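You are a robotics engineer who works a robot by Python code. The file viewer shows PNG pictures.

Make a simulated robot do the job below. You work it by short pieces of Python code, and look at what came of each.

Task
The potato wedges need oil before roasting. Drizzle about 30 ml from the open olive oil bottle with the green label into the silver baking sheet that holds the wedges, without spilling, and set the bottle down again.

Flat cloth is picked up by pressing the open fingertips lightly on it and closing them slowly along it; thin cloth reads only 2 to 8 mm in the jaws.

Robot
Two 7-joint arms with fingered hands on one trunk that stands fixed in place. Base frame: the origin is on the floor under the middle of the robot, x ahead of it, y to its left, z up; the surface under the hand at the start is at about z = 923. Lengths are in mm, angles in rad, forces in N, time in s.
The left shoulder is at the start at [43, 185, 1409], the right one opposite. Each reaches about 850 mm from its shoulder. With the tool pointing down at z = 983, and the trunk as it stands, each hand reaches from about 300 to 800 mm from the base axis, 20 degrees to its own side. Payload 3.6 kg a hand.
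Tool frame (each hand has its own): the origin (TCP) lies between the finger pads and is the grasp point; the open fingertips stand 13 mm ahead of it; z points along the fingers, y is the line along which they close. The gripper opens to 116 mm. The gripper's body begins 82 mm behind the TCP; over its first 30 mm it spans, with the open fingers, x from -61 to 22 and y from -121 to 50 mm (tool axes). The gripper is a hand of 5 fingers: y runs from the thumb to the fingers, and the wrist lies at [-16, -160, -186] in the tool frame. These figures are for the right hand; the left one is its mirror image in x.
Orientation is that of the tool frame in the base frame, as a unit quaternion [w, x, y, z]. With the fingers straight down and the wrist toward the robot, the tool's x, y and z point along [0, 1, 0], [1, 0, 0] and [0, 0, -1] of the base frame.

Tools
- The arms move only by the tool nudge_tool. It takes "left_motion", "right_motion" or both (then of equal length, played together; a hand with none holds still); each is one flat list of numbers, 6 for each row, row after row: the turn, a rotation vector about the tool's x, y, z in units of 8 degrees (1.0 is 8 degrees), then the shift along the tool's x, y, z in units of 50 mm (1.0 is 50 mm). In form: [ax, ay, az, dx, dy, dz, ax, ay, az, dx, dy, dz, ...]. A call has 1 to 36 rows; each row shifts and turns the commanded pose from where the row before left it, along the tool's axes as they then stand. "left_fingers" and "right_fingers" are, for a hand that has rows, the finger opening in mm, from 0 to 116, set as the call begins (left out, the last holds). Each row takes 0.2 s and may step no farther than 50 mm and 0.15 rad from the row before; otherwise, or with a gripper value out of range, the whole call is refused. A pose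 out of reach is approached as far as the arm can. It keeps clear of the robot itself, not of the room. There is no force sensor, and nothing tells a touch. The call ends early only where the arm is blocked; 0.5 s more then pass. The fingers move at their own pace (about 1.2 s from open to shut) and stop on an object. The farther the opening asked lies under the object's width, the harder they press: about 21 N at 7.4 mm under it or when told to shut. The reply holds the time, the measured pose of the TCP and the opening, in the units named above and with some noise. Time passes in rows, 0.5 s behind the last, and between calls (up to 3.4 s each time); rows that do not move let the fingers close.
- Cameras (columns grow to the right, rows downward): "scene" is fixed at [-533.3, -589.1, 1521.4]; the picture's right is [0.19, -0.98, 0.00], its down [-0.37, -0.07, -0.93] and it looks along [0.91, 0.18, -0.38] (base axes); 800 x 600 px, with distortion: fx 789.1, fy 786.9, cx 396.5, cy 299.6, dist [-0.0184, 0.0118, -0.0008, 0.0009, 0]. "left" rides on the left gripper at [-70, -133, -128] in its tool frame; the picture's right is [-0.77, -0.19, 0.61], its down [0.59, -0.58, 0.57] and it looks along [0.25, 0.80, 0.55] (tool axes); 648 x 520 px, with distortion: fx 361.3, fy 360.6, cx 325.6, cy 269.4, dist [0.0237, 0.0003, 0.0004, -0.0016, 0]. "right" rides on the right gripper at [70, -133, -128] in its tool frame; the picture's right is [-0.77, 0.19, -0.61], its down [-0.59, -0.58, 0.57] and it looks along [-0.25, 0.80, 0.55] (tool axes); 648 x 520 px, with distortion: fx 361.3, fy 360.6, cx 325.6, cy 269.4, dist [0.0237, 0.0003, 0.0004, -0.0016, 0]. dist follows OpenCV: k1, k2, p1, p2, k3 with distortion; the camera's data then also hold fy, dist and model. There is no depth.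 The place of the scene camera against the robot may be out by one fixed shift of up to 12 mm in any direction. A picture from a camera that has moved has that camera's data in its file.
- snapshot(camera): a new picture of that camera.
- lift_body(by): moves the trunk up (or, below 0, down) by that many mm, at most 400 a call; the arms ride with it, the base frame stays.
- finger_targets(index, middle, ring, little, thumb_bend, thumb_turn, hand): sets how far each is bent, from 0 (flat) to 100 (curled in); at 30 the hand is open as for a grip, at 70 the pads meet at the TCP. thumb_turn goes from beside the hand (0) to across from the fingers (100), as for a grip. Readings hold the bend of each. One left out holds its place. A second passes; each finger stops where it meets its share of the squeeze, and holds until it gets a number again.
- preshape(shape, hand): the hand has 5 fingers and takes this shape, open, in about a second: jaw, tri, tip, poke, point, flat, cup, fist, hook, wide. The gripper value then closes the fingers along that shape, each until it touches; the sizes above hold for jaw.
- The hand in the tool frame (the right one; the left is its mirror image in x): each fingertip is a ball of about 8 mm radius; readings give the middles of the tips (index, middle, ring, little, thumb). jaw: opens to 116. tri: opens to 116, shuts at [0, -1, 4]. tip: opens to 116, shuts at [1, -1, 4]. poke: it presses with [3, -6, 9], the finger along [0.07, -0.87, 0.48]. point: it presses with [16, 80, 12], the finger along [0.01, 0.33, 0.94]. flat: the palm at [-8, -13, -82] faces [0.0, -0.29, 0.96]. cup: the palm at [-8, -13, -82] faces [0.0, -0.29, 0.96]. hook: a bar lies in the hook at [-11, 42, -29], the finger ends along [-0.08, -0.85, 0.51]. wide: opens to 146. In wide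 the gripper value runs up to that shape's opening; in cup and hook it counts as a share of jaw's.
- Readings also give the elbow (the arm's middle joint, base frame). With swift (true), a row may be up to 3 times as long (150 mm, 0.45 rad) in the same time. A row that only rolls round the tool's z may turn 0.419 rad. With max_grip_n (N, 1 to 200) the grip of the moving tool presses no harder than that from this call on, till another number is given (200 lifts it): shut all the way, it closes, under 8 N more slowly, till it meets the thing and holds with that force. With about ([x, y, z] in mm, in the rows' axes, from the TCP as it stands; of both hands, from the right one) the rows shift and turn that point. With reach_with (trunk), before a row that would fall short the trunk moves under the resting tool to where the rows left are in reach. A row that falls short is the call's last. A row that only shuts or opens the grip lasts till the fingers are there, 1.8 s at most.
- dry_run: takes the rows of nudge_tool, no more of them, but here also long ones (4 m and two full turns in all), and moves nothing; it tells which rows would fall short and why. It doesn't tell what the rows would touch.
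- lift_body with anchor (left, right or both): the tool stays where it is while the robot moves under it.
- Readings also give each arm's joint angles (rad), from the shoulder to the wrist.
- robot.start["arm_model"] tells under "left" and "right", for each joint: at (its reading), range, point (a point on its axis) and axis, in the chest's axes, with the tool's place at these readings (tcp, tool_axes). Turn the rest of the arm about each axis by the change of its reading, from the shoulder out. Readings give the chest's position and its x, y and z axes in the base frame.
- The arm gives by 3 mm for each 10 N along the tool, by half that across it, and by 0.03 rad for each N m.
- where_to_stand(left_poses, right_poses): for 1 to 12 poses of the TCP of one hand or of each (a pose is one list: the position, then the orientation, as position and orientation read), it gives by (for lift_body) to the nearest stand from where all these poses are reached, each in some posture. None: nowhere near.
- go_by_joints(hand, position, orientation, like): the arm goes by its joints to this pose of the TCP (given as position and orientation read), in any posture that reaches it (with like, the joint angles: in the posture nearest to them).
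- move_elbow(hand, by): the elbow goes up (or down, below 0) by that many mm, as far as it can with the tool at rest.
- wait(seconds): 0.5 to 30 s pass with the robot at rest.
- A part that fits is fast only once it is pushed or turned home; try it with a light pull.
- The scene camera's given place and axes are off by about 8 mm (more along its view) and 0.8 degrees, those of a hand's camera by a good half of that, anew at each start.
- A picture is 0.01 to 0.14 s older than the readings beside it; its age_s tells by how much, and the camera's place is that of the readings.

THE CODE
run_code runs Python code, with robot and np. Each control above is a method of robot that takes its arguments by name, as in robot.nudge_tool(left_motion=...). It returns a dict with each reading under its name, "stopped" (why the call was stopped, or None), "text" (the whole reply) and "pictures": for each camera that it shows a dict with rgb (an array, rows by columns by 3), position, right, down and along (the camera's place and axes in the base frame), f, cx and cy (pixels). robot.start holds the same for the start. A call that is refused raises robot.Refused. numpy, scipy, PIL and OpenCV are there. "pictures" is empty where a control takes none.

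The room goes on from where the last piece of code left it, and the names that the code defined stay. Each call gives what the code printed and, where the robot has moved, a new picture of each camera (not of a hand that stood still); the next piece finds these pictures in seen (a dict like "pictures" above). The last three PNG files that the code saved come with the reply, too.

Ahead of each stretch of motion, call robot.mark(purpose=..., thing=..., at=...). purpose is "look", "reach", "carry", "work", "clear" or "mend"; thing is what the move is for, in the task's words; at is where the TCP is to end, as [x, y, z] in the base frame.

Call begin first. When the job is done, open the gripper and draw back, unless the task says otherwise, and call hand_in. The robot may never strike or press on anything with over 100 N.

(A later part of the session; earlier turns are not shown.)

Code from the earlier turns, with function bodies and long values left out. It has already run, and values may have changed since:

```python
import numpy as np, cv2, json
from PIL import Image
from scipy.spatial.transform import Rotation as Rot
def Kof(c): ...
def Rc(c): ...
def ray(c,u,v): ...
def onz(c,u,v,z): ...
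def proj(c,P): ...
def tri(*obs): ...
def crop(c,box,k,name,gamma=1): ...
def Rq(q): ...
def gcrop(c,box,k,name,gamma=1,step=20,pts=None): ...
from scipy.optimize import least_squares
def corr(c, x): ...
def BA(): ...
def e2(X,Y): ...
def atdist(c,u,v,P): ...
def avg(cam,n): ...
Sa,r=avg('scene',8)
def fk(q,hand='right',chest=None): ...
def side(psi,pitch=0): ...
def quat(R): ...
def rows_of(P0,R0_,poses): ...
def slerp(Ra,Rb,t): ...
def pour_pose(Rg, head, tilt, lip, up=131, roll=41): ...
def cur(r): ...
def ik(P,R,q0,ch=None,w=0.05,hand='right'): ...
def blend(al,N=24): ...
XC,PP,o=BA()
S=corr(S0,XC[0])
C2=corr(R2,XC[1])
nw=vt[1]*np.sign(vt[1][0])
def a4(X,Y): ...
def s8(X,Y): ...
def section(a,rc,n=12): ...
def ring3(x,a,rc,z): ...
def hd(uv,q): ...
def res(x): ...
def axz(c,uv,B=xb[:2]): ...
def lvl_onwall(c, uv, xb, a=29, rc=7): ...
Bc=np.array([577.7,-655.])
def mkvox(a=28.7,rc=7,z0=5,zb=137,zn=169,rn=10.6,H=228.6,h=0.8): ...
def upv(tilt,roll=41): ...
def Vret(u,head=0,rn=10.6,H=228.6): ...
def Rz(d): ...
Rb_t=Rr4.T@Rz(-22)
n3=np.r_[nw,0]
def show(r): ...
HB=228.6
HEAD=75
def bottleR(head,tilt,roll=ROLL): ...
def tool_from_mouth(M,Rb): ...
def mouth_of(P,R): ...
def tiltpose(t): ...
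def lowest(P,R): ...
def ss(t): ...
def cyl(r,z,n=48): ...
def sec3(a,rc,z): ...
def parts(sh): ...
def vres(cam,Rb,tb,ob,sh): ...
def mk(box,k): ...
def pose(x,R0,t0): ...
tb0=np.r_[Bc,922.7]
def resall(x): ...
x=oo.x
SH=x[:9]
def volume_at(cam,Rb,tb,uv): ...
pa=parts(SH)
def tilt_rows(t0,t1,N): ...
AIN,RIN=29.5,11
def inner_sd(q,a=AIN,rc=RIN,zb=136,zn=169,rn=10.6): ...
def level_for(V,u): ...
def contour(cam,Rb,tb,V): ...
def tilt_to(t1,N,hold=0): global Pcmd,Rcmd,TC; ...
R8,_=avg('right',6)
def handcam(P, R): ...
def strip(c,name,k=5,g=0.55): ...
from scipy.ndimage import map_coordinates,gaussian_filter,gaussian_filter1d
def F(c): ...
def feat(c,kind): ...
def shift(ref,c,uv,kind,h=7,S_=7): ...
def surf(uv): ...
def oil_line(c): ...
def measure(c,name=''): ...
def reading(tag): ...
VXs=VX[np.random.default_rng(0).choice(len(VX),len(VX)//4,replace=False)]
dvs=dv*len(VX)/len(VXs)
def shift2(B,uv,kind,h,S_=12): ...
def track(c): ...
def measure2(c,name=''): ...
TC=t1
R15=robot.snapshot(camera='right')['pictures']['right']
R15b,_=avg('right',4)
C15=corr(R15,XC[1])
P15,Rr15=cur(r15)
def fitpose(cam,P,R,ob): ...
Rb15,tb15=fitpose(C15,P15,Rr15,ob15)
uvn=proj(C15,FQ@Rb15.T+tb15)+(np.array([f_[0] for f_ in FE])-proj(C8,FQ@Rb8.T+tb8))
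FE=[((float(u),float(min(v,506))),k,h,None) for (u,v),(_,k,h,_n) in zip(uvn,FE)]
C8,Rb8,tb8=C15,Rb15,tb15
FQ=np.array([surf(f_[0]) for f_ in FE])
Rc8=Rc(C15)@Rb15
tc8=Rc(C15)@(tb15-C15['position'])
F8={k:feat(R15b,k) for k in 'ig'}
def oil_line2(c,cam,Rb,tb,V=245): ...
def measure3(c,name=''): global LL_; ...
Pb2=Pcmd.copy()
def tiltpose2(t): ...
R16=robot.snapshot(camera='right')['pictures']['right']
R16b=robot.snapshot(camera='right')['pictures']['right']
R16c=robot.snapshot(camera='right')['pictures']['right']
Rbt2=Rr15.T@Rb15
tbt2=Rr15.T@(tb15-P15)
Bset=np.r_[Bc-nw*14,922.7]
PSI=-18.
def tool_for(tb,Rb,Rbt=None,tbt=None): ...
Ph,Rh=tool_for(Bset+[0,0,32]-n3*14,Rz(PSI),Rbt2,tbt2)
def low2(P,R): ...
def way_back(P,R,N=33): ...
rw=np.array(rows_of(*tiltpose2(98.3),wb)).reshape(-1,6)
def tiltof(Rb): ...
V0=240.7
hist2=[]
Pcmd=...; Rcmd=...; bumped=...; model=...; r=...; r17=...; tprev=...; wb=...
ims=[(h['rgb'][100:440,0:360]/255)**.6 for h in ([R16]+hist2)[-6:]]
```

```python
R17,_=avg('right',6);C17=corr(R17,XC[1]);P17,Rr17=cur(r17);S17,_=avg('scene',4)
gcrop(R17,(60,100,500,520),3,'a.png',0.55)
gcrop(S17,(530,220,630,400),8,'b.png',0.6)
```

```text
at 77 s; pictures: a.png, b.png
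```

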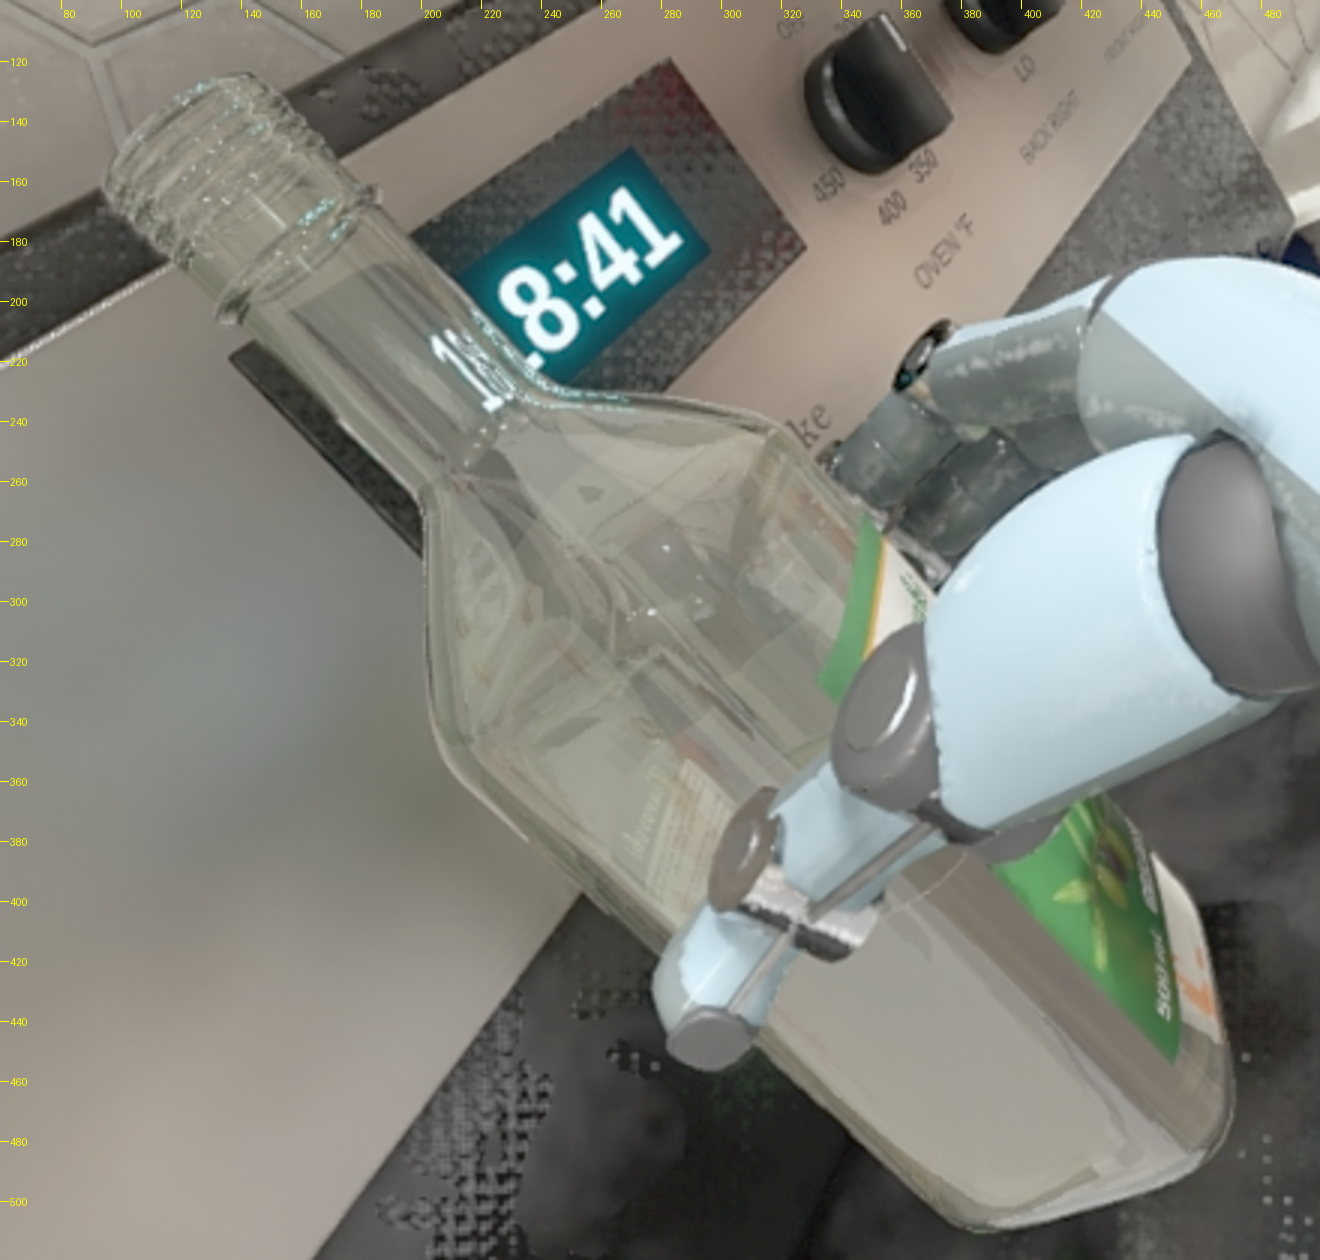

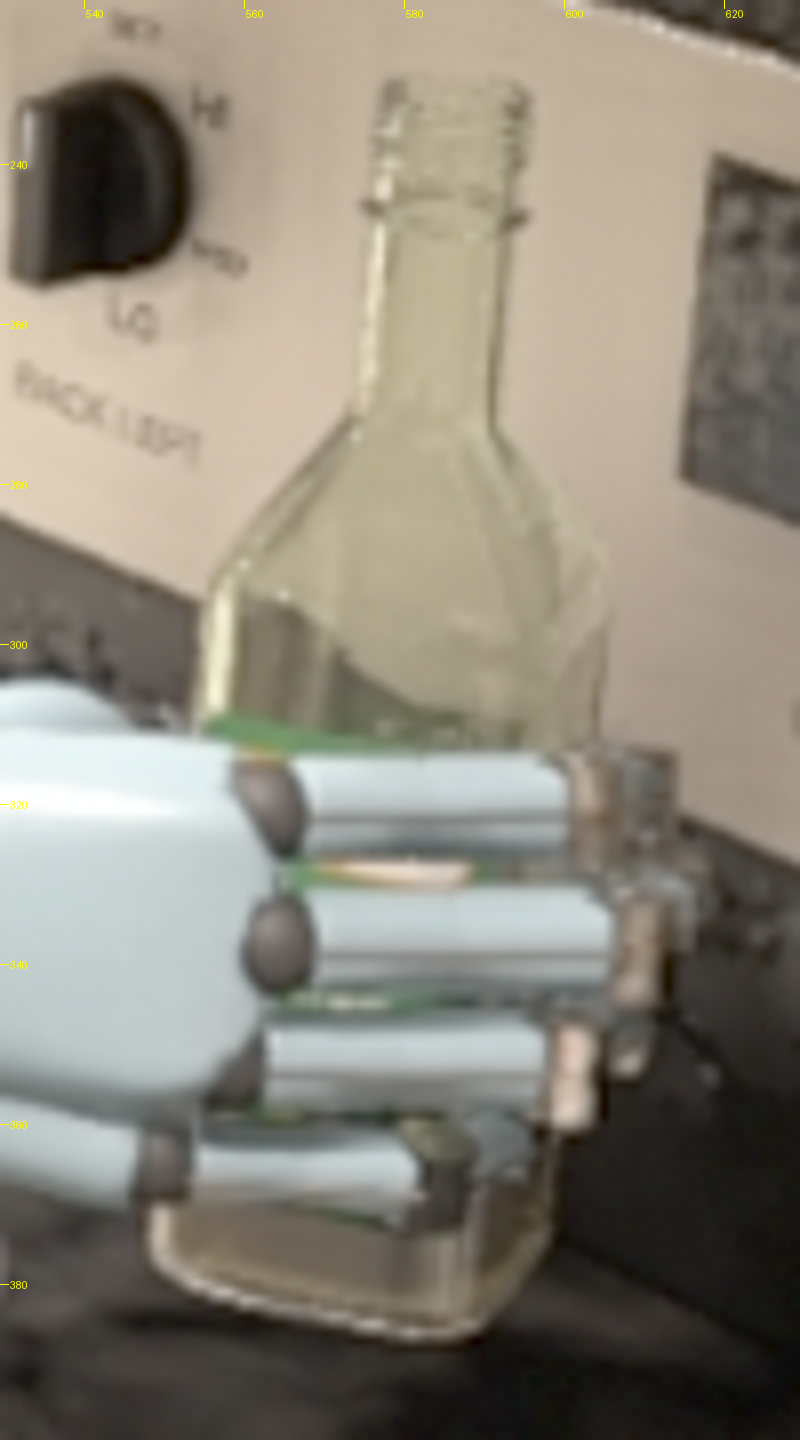

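```python
f=mk((60,100),3)
ob17=dict(ring=f((218,322),(380,190)),UL=f((817,684))[0],UR=f((865,512))[0],LL=f((1174,1064))[0],
 body=f((470,797),(560,870),(640,936),(800,1080),(880,1160),(945,1219),(990,1233),(1080,1215),(1170,1187),(1220,1153),(1236,1095),(1222,990),(1198,905),(1160,855),(800,439),(825,468)),
 neck=f((270,358),(335,422),(400,485),(400,229),(455,287),(510,350)),mouth=f((240,72),(100,182),(155,110)))
f=mk((530,220),8)
obS17=dict(ring=f((360,203),(532,217)),body=f((200,620),(194,720),(148,1240),(180,1292),(300,1325),(430,1343),(490,1320),(552,1235),(608,620),(602,720)),neck=f((364,300),(357,390),(506,300),(499,400)))
def rs(x):
    Rb,tb=pose(x,Rr17@Rbt2,P17+Rr17@tbt2);return np.r_[vres(C17,Rb,tb,ob17,SH),vres(S,Rb,tb,obS17,SH)*.7,x[:3]/.2,x[3:]/4]
o=least_squares(rs,np.zeros(6),loss='soft_l1',x_scale=[.01]*3+[1]*3);Rb17,tb17=pose(o.x,Rr17@Rbt2,P17+Rr17@tbt2)
print('rms',np.sqrt((o.fun**2).mean()),'axis',Rb17[:,2].round(3).tolist(),tiltof(Rb17),'base',tb17,'heading',np.degrees(np.arctan2(Rb17[1,0],Rb17[0,0])))
Rb17h,tb17h=fitpose(C17,P17,Rr17,ob17);print(Rb17h[:,2].round(3).tolist(),tb17h)
f=mk((60,100),3)
for uv in f((965,855),(950,875),(925,897),(895,912)): print('after',volume_at(C17,Rb17h,tb17h,uv))
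Rb2,tb2=pose(x[13:19],Rz(x[9]),tb0+x[10:13]) if len(x)>30 else (None,None)
for p in[(897,745),(875,770),(850,788),(800,806)]: print('before',volume_at(C2,Rb2,tb2,a4(*p)))
print('stove z in the same fit',(tb0+x[10:13])[2])
```

```text
rms 0.7897537573901076 axis [0.047, -0.007, 0.999] (2.71, 8.4) base [ 550.8 -636.3  953.2] heading -17.282661314133
slip (tool axes) [5.6 6.7 3.1] [ 0.6 -0.5 -0.1] rms 0.92 tilt (2.78, 5.2) hand (10.18, 23.9) mouth [ 561.6 -638.4 1181.6]
[0.047, -0.01, 0.999] [ 550.8 -636.1  953.3]
after (array([-27.5,  24.8,  76. ]), np.float64(1030.4), np.float64(245.0))
after (array([-24.7,  27.5,  76. ]), np.float64(1030.27), np.float64(244.5))
after (array([-19.9,  29.4,  75.8]), np.float64(1029.79), np.float64(242.9))
after (array([-14. ,  29.5,  75.6]), np.float64(1029.33), np.float64(241.3))
before (array([-26.3,  26.2,  86.6]), np.float64(1010.59), np.float64(276.8))
before (array([-21.4,  29.1,  86.1]), np.float64(1010.06), np.float64(274.1))
before (array([-11.4,  29.5,  84. ]), np.float64(1007.99), np.float64(268.6))
before (array([ 6.2, 29.5, 82.7]), np.float64(1006.7), np.float64(263.2))
stove z in the same fit 923.7073382993342
at 77 s; pictures: none, as the robot has not moved
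```

```python
Rbt3=Rr17.T@Rb17;tbt3=Rr17.T@(tb17-P17)
Pt,Rt=tool_for(np.r_[Bset[:2],922.4],Rz(-17.5),Rbt3,tbt3)
Pt_c=Pcmd+(Pt-P17);Rt_c=Rt@Rr17.T@Rcmd
dn=[]
for a,b in[(.08,.06),(.28,.2),(.55,.4),(.8,.6),(.95,.76),(1,.87),(1,.94),(1,.98),(1,1)]:
    p=Pcmd+(Pt_c-Pcmd)*a;p[2]=Pcmd[2]+(Pt_c[2]-Pcmd[2])*b;dn.append((p,slerp(Rcmd,Rt_c,a)))
print(Pt,robot.dry_run(right_motion=rows_of(Pcmd,Rcmd,dn))['text'].split('\n')[0])
robot.mark(purpose='carry',thing='olive oil bottle with the green label',at=[float(x_) for x_ in Pt])
r18=robot.nudge_tool(right_motion=rows_of(Pcmd,Rcmd,dn));Pcmd,Rcmd=dn[-1];show(r18)
P18,Rr18=cur(r18);print('base by the hand',P18+Rr18@tbt3,tiltof(Rr18@Rbt3))
R18=robot.snapshot(camera='right')['pictures']['right'];S18=robot.snapshot(camera='scene')['pictures']['scene']
print([shift(R17,R18,uv,k)[0] for uv,k in(((136,203),'i'),((334,327),'g'),((449,449),'g'),((388,503),'i'))])
gcrop(S18,(530,230,630,420),7,'b.png',0.6,pts=proj(S,np.r_[pa['body'][:96],pa['mouth'][:48]]@Rz(-17.5).T+np.r_[Bset[:2],923.5]))
```

```text
[ 562.8 -643.5 1017.6] every row is in reach
time_s: 83.6
right_position: [564.9, -642.3, 1019.3]
right_orientation: [0.157, 0.752, -0.139, 0.625]
right_opening: 71.1
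right_shape: jaw
right_bend: [49.0, 49.0, 50.0, 53.0, 43.0, 99.0]
right_fingertips: [[8.8, 36.7, 5.4], [-9.9, 38.1, 4.3], [-28.0, 38.7, 0.1], [-44.0, 36.2, -17.5], [-0.1, -45.9, 5.7]]
right_joint angles: [0.41, 0.813, -0.199, 1.26, 2.48, 1.295, -0.166]
right_elbow: [172.3, -404.3, 1051.1]
right joints allow a turn about the tool's z of: [2.793, -1.396]
trunk travel left (down, up): [-436.0, 326.0]
chest position: [17.4, -0.9, 1243.9]
chest axes: [[0.9983, 0.0, -0.0585], [0.0, 1.0, 0.0009], [0.0585, -0.0009, 0.9983]] None
base by the hand [ 569.5 -643.8  924.1] (0.26, -7.5)
[array([-1.4,  2.8]), array([ 0.4, -0.1]), array([ 1.8, -1.9]), array([ 3.5, -1.9])]
at 85 s; pictures: scene, right, b.png
```

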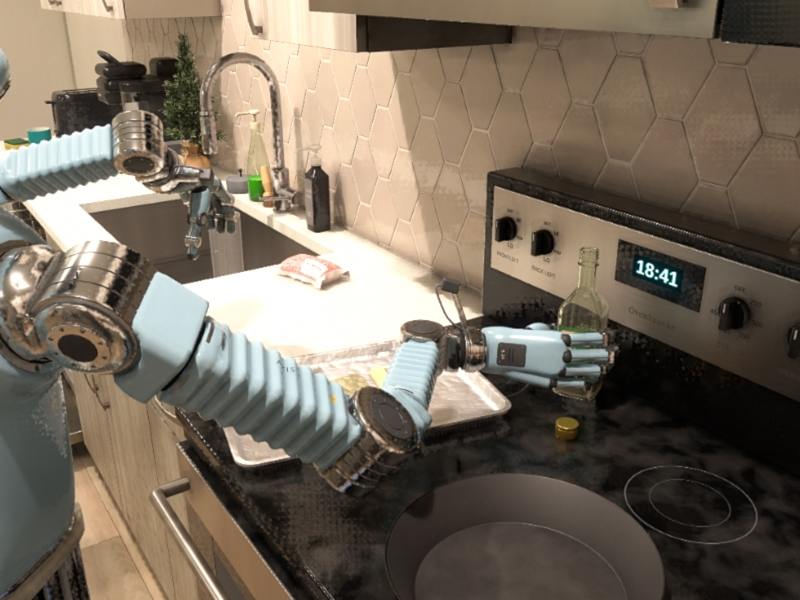

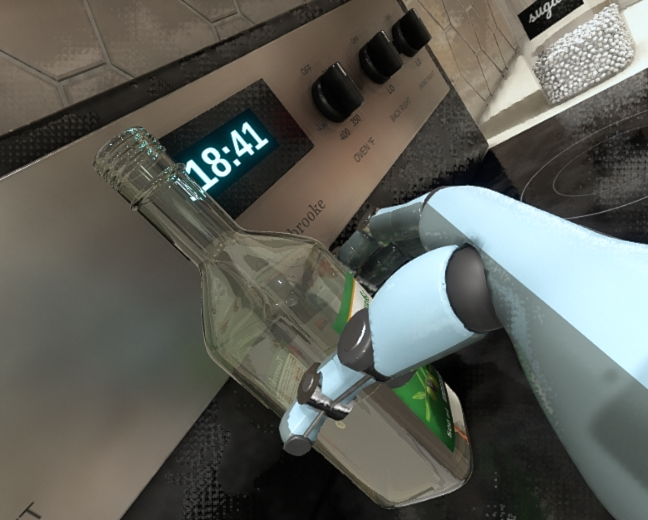

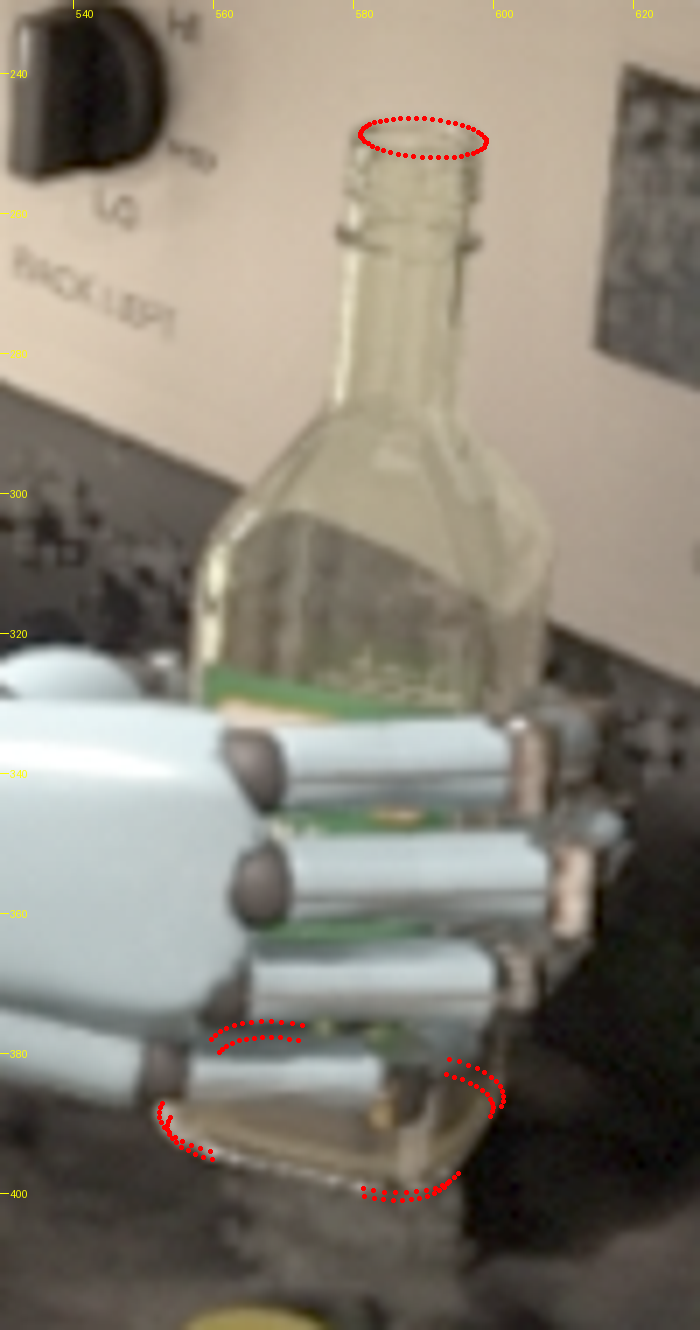

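```python
zh=Rcmd[:,2].copy();zh[2]=0;zh/=np.linalg.norm(zh)
out=[(Pcmd,Rcmd)]+[(Pcmd-zh*b+np.array([0,0,u]),Rz(y)@Rcmd) for b,u,y in[(4,1,0),(15,5,0),(33,13,0),(55,26,0),(79,43,2),(101,61,5),(119,77,8),(131,88,10),(135,92,11)]]
print(out[-1][0],robot.dry_run(right_motion=rows_of(Pcmd,Rcmd,out))['text'].split('\n')[0])
robot.mark(purpose='clear',thing='olive oil bottle with the green label',at=[float(x_) for x_ in out[-1][0]])
r=robot.nudge_tool(right_motion=[0.]*6,right_fingers=100);print(r['right_opening'],r['right_fingertips'])
if r['right_opening']>90:
    r19=robot.nudge_tool(right_motion=rows_of(Pcmd,Rcmd,out[1:]));Pcmd,Rcmd=out[-1];show(r19)
```

```text
[ 442.7 -586.9 1111.2] every row is in reach
100.1 [[8.6, 57.9, 5.2], [-10.2, 57.9, 4.3], [-27.0, 58.7, 0.8], [-43.1, 60.9, -16.6], [-0.1, -58.2, 2.8]]
time_s: 94.1
right_position: [442.0, -588.1, 1109.3]
right_orientation: [0.098, 0.762, -0.065, 0.637]
right_opening: 100.1
right_shape: jaw
right_bend: [35.0, 36.0, 35.0, 35.0, 35.0, 98.0]
right_fingertips: [[8.6, 57.9, 5.2], [-10.2, 57.9, 4.3], [-27.0, 58.7, 0.8], [-43.1, 60.9, -16.6], [-0.1, -58.2, 2.8]]
right_joint angles: [-0.157, 1.04, 0.108, 2.093, 2.717, 1.44, -0.326]
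right_elbow: [19.8, -464.8, 1088.1]
right joints allow a turn about the tool's z of: [2.967, -4.712]
trunk travel left (down, up): [-436.0, 326.0]
chest position: [17.6, 0.3, 1244.3]
chest axes: [[0.9983, 0.0, -0.0579], [0.0, 1.0, 0.0005], [0.0579, -0.0005, 0.9983]] None
at 94 s; pictures: scene, right
```

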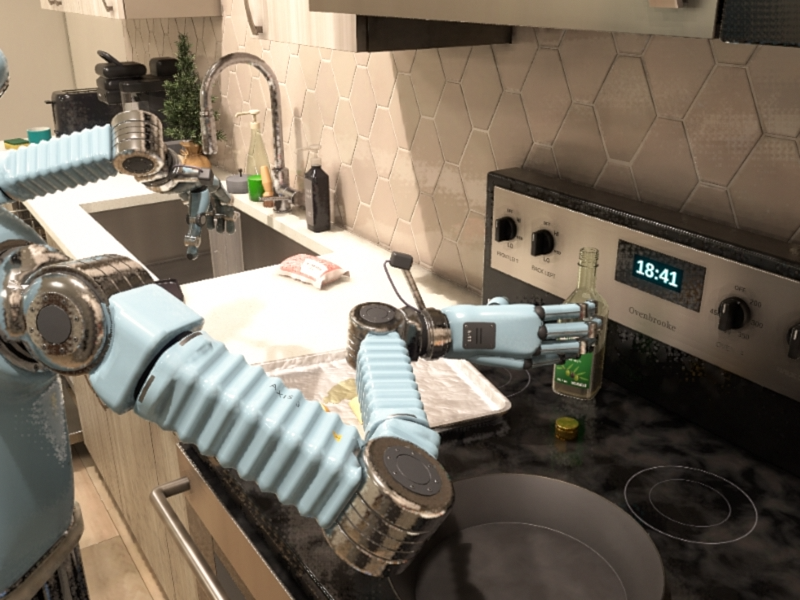

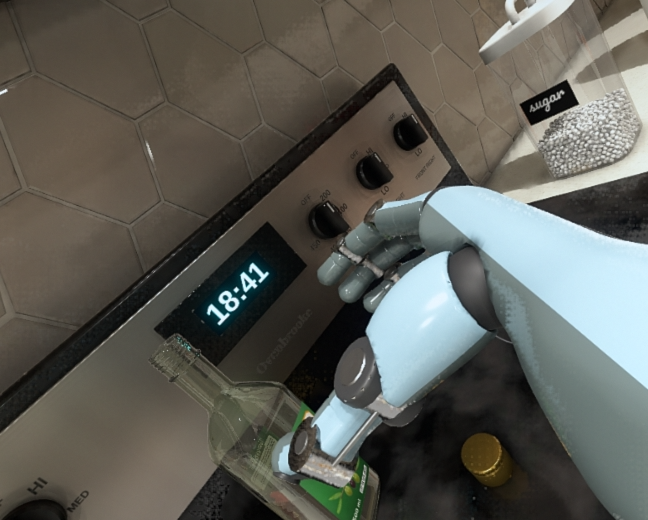

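```python
S19,_=avg('scene',4)
a=np.vstack([Sa['rgb'][230:520,200:700],S19['rgb'][230:520,200:700]])
Image.fromarray((255*(a/255)**.75).astype(np.uint8)).resize((1500,1740),Image.BICUBIC).save('a.png')
```

```text
at 100 s; pictures: a.png
```

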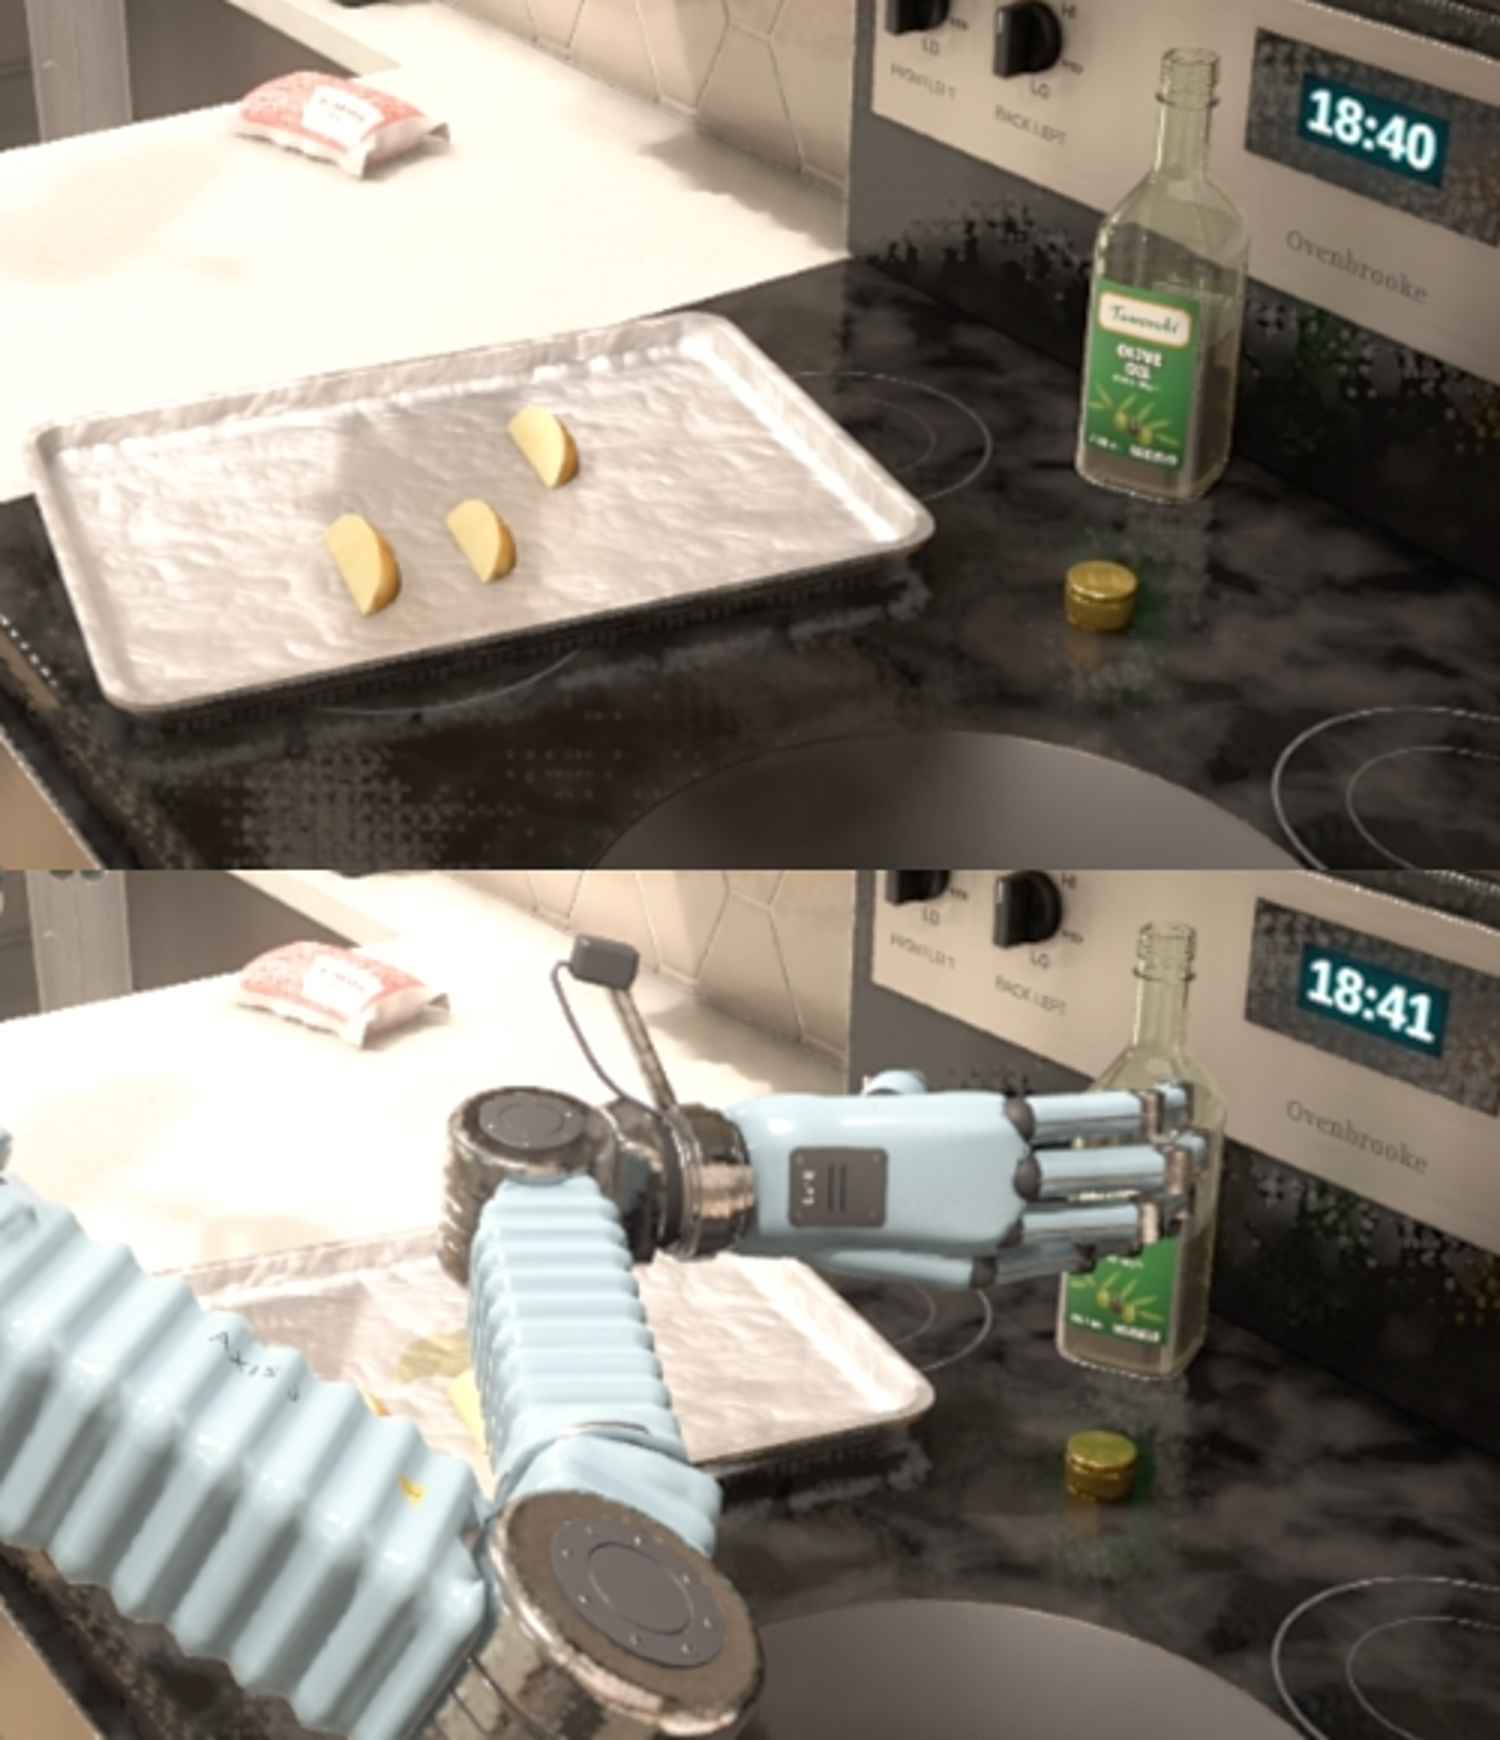

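Request:
hand_in()

```text
Handed in.
```

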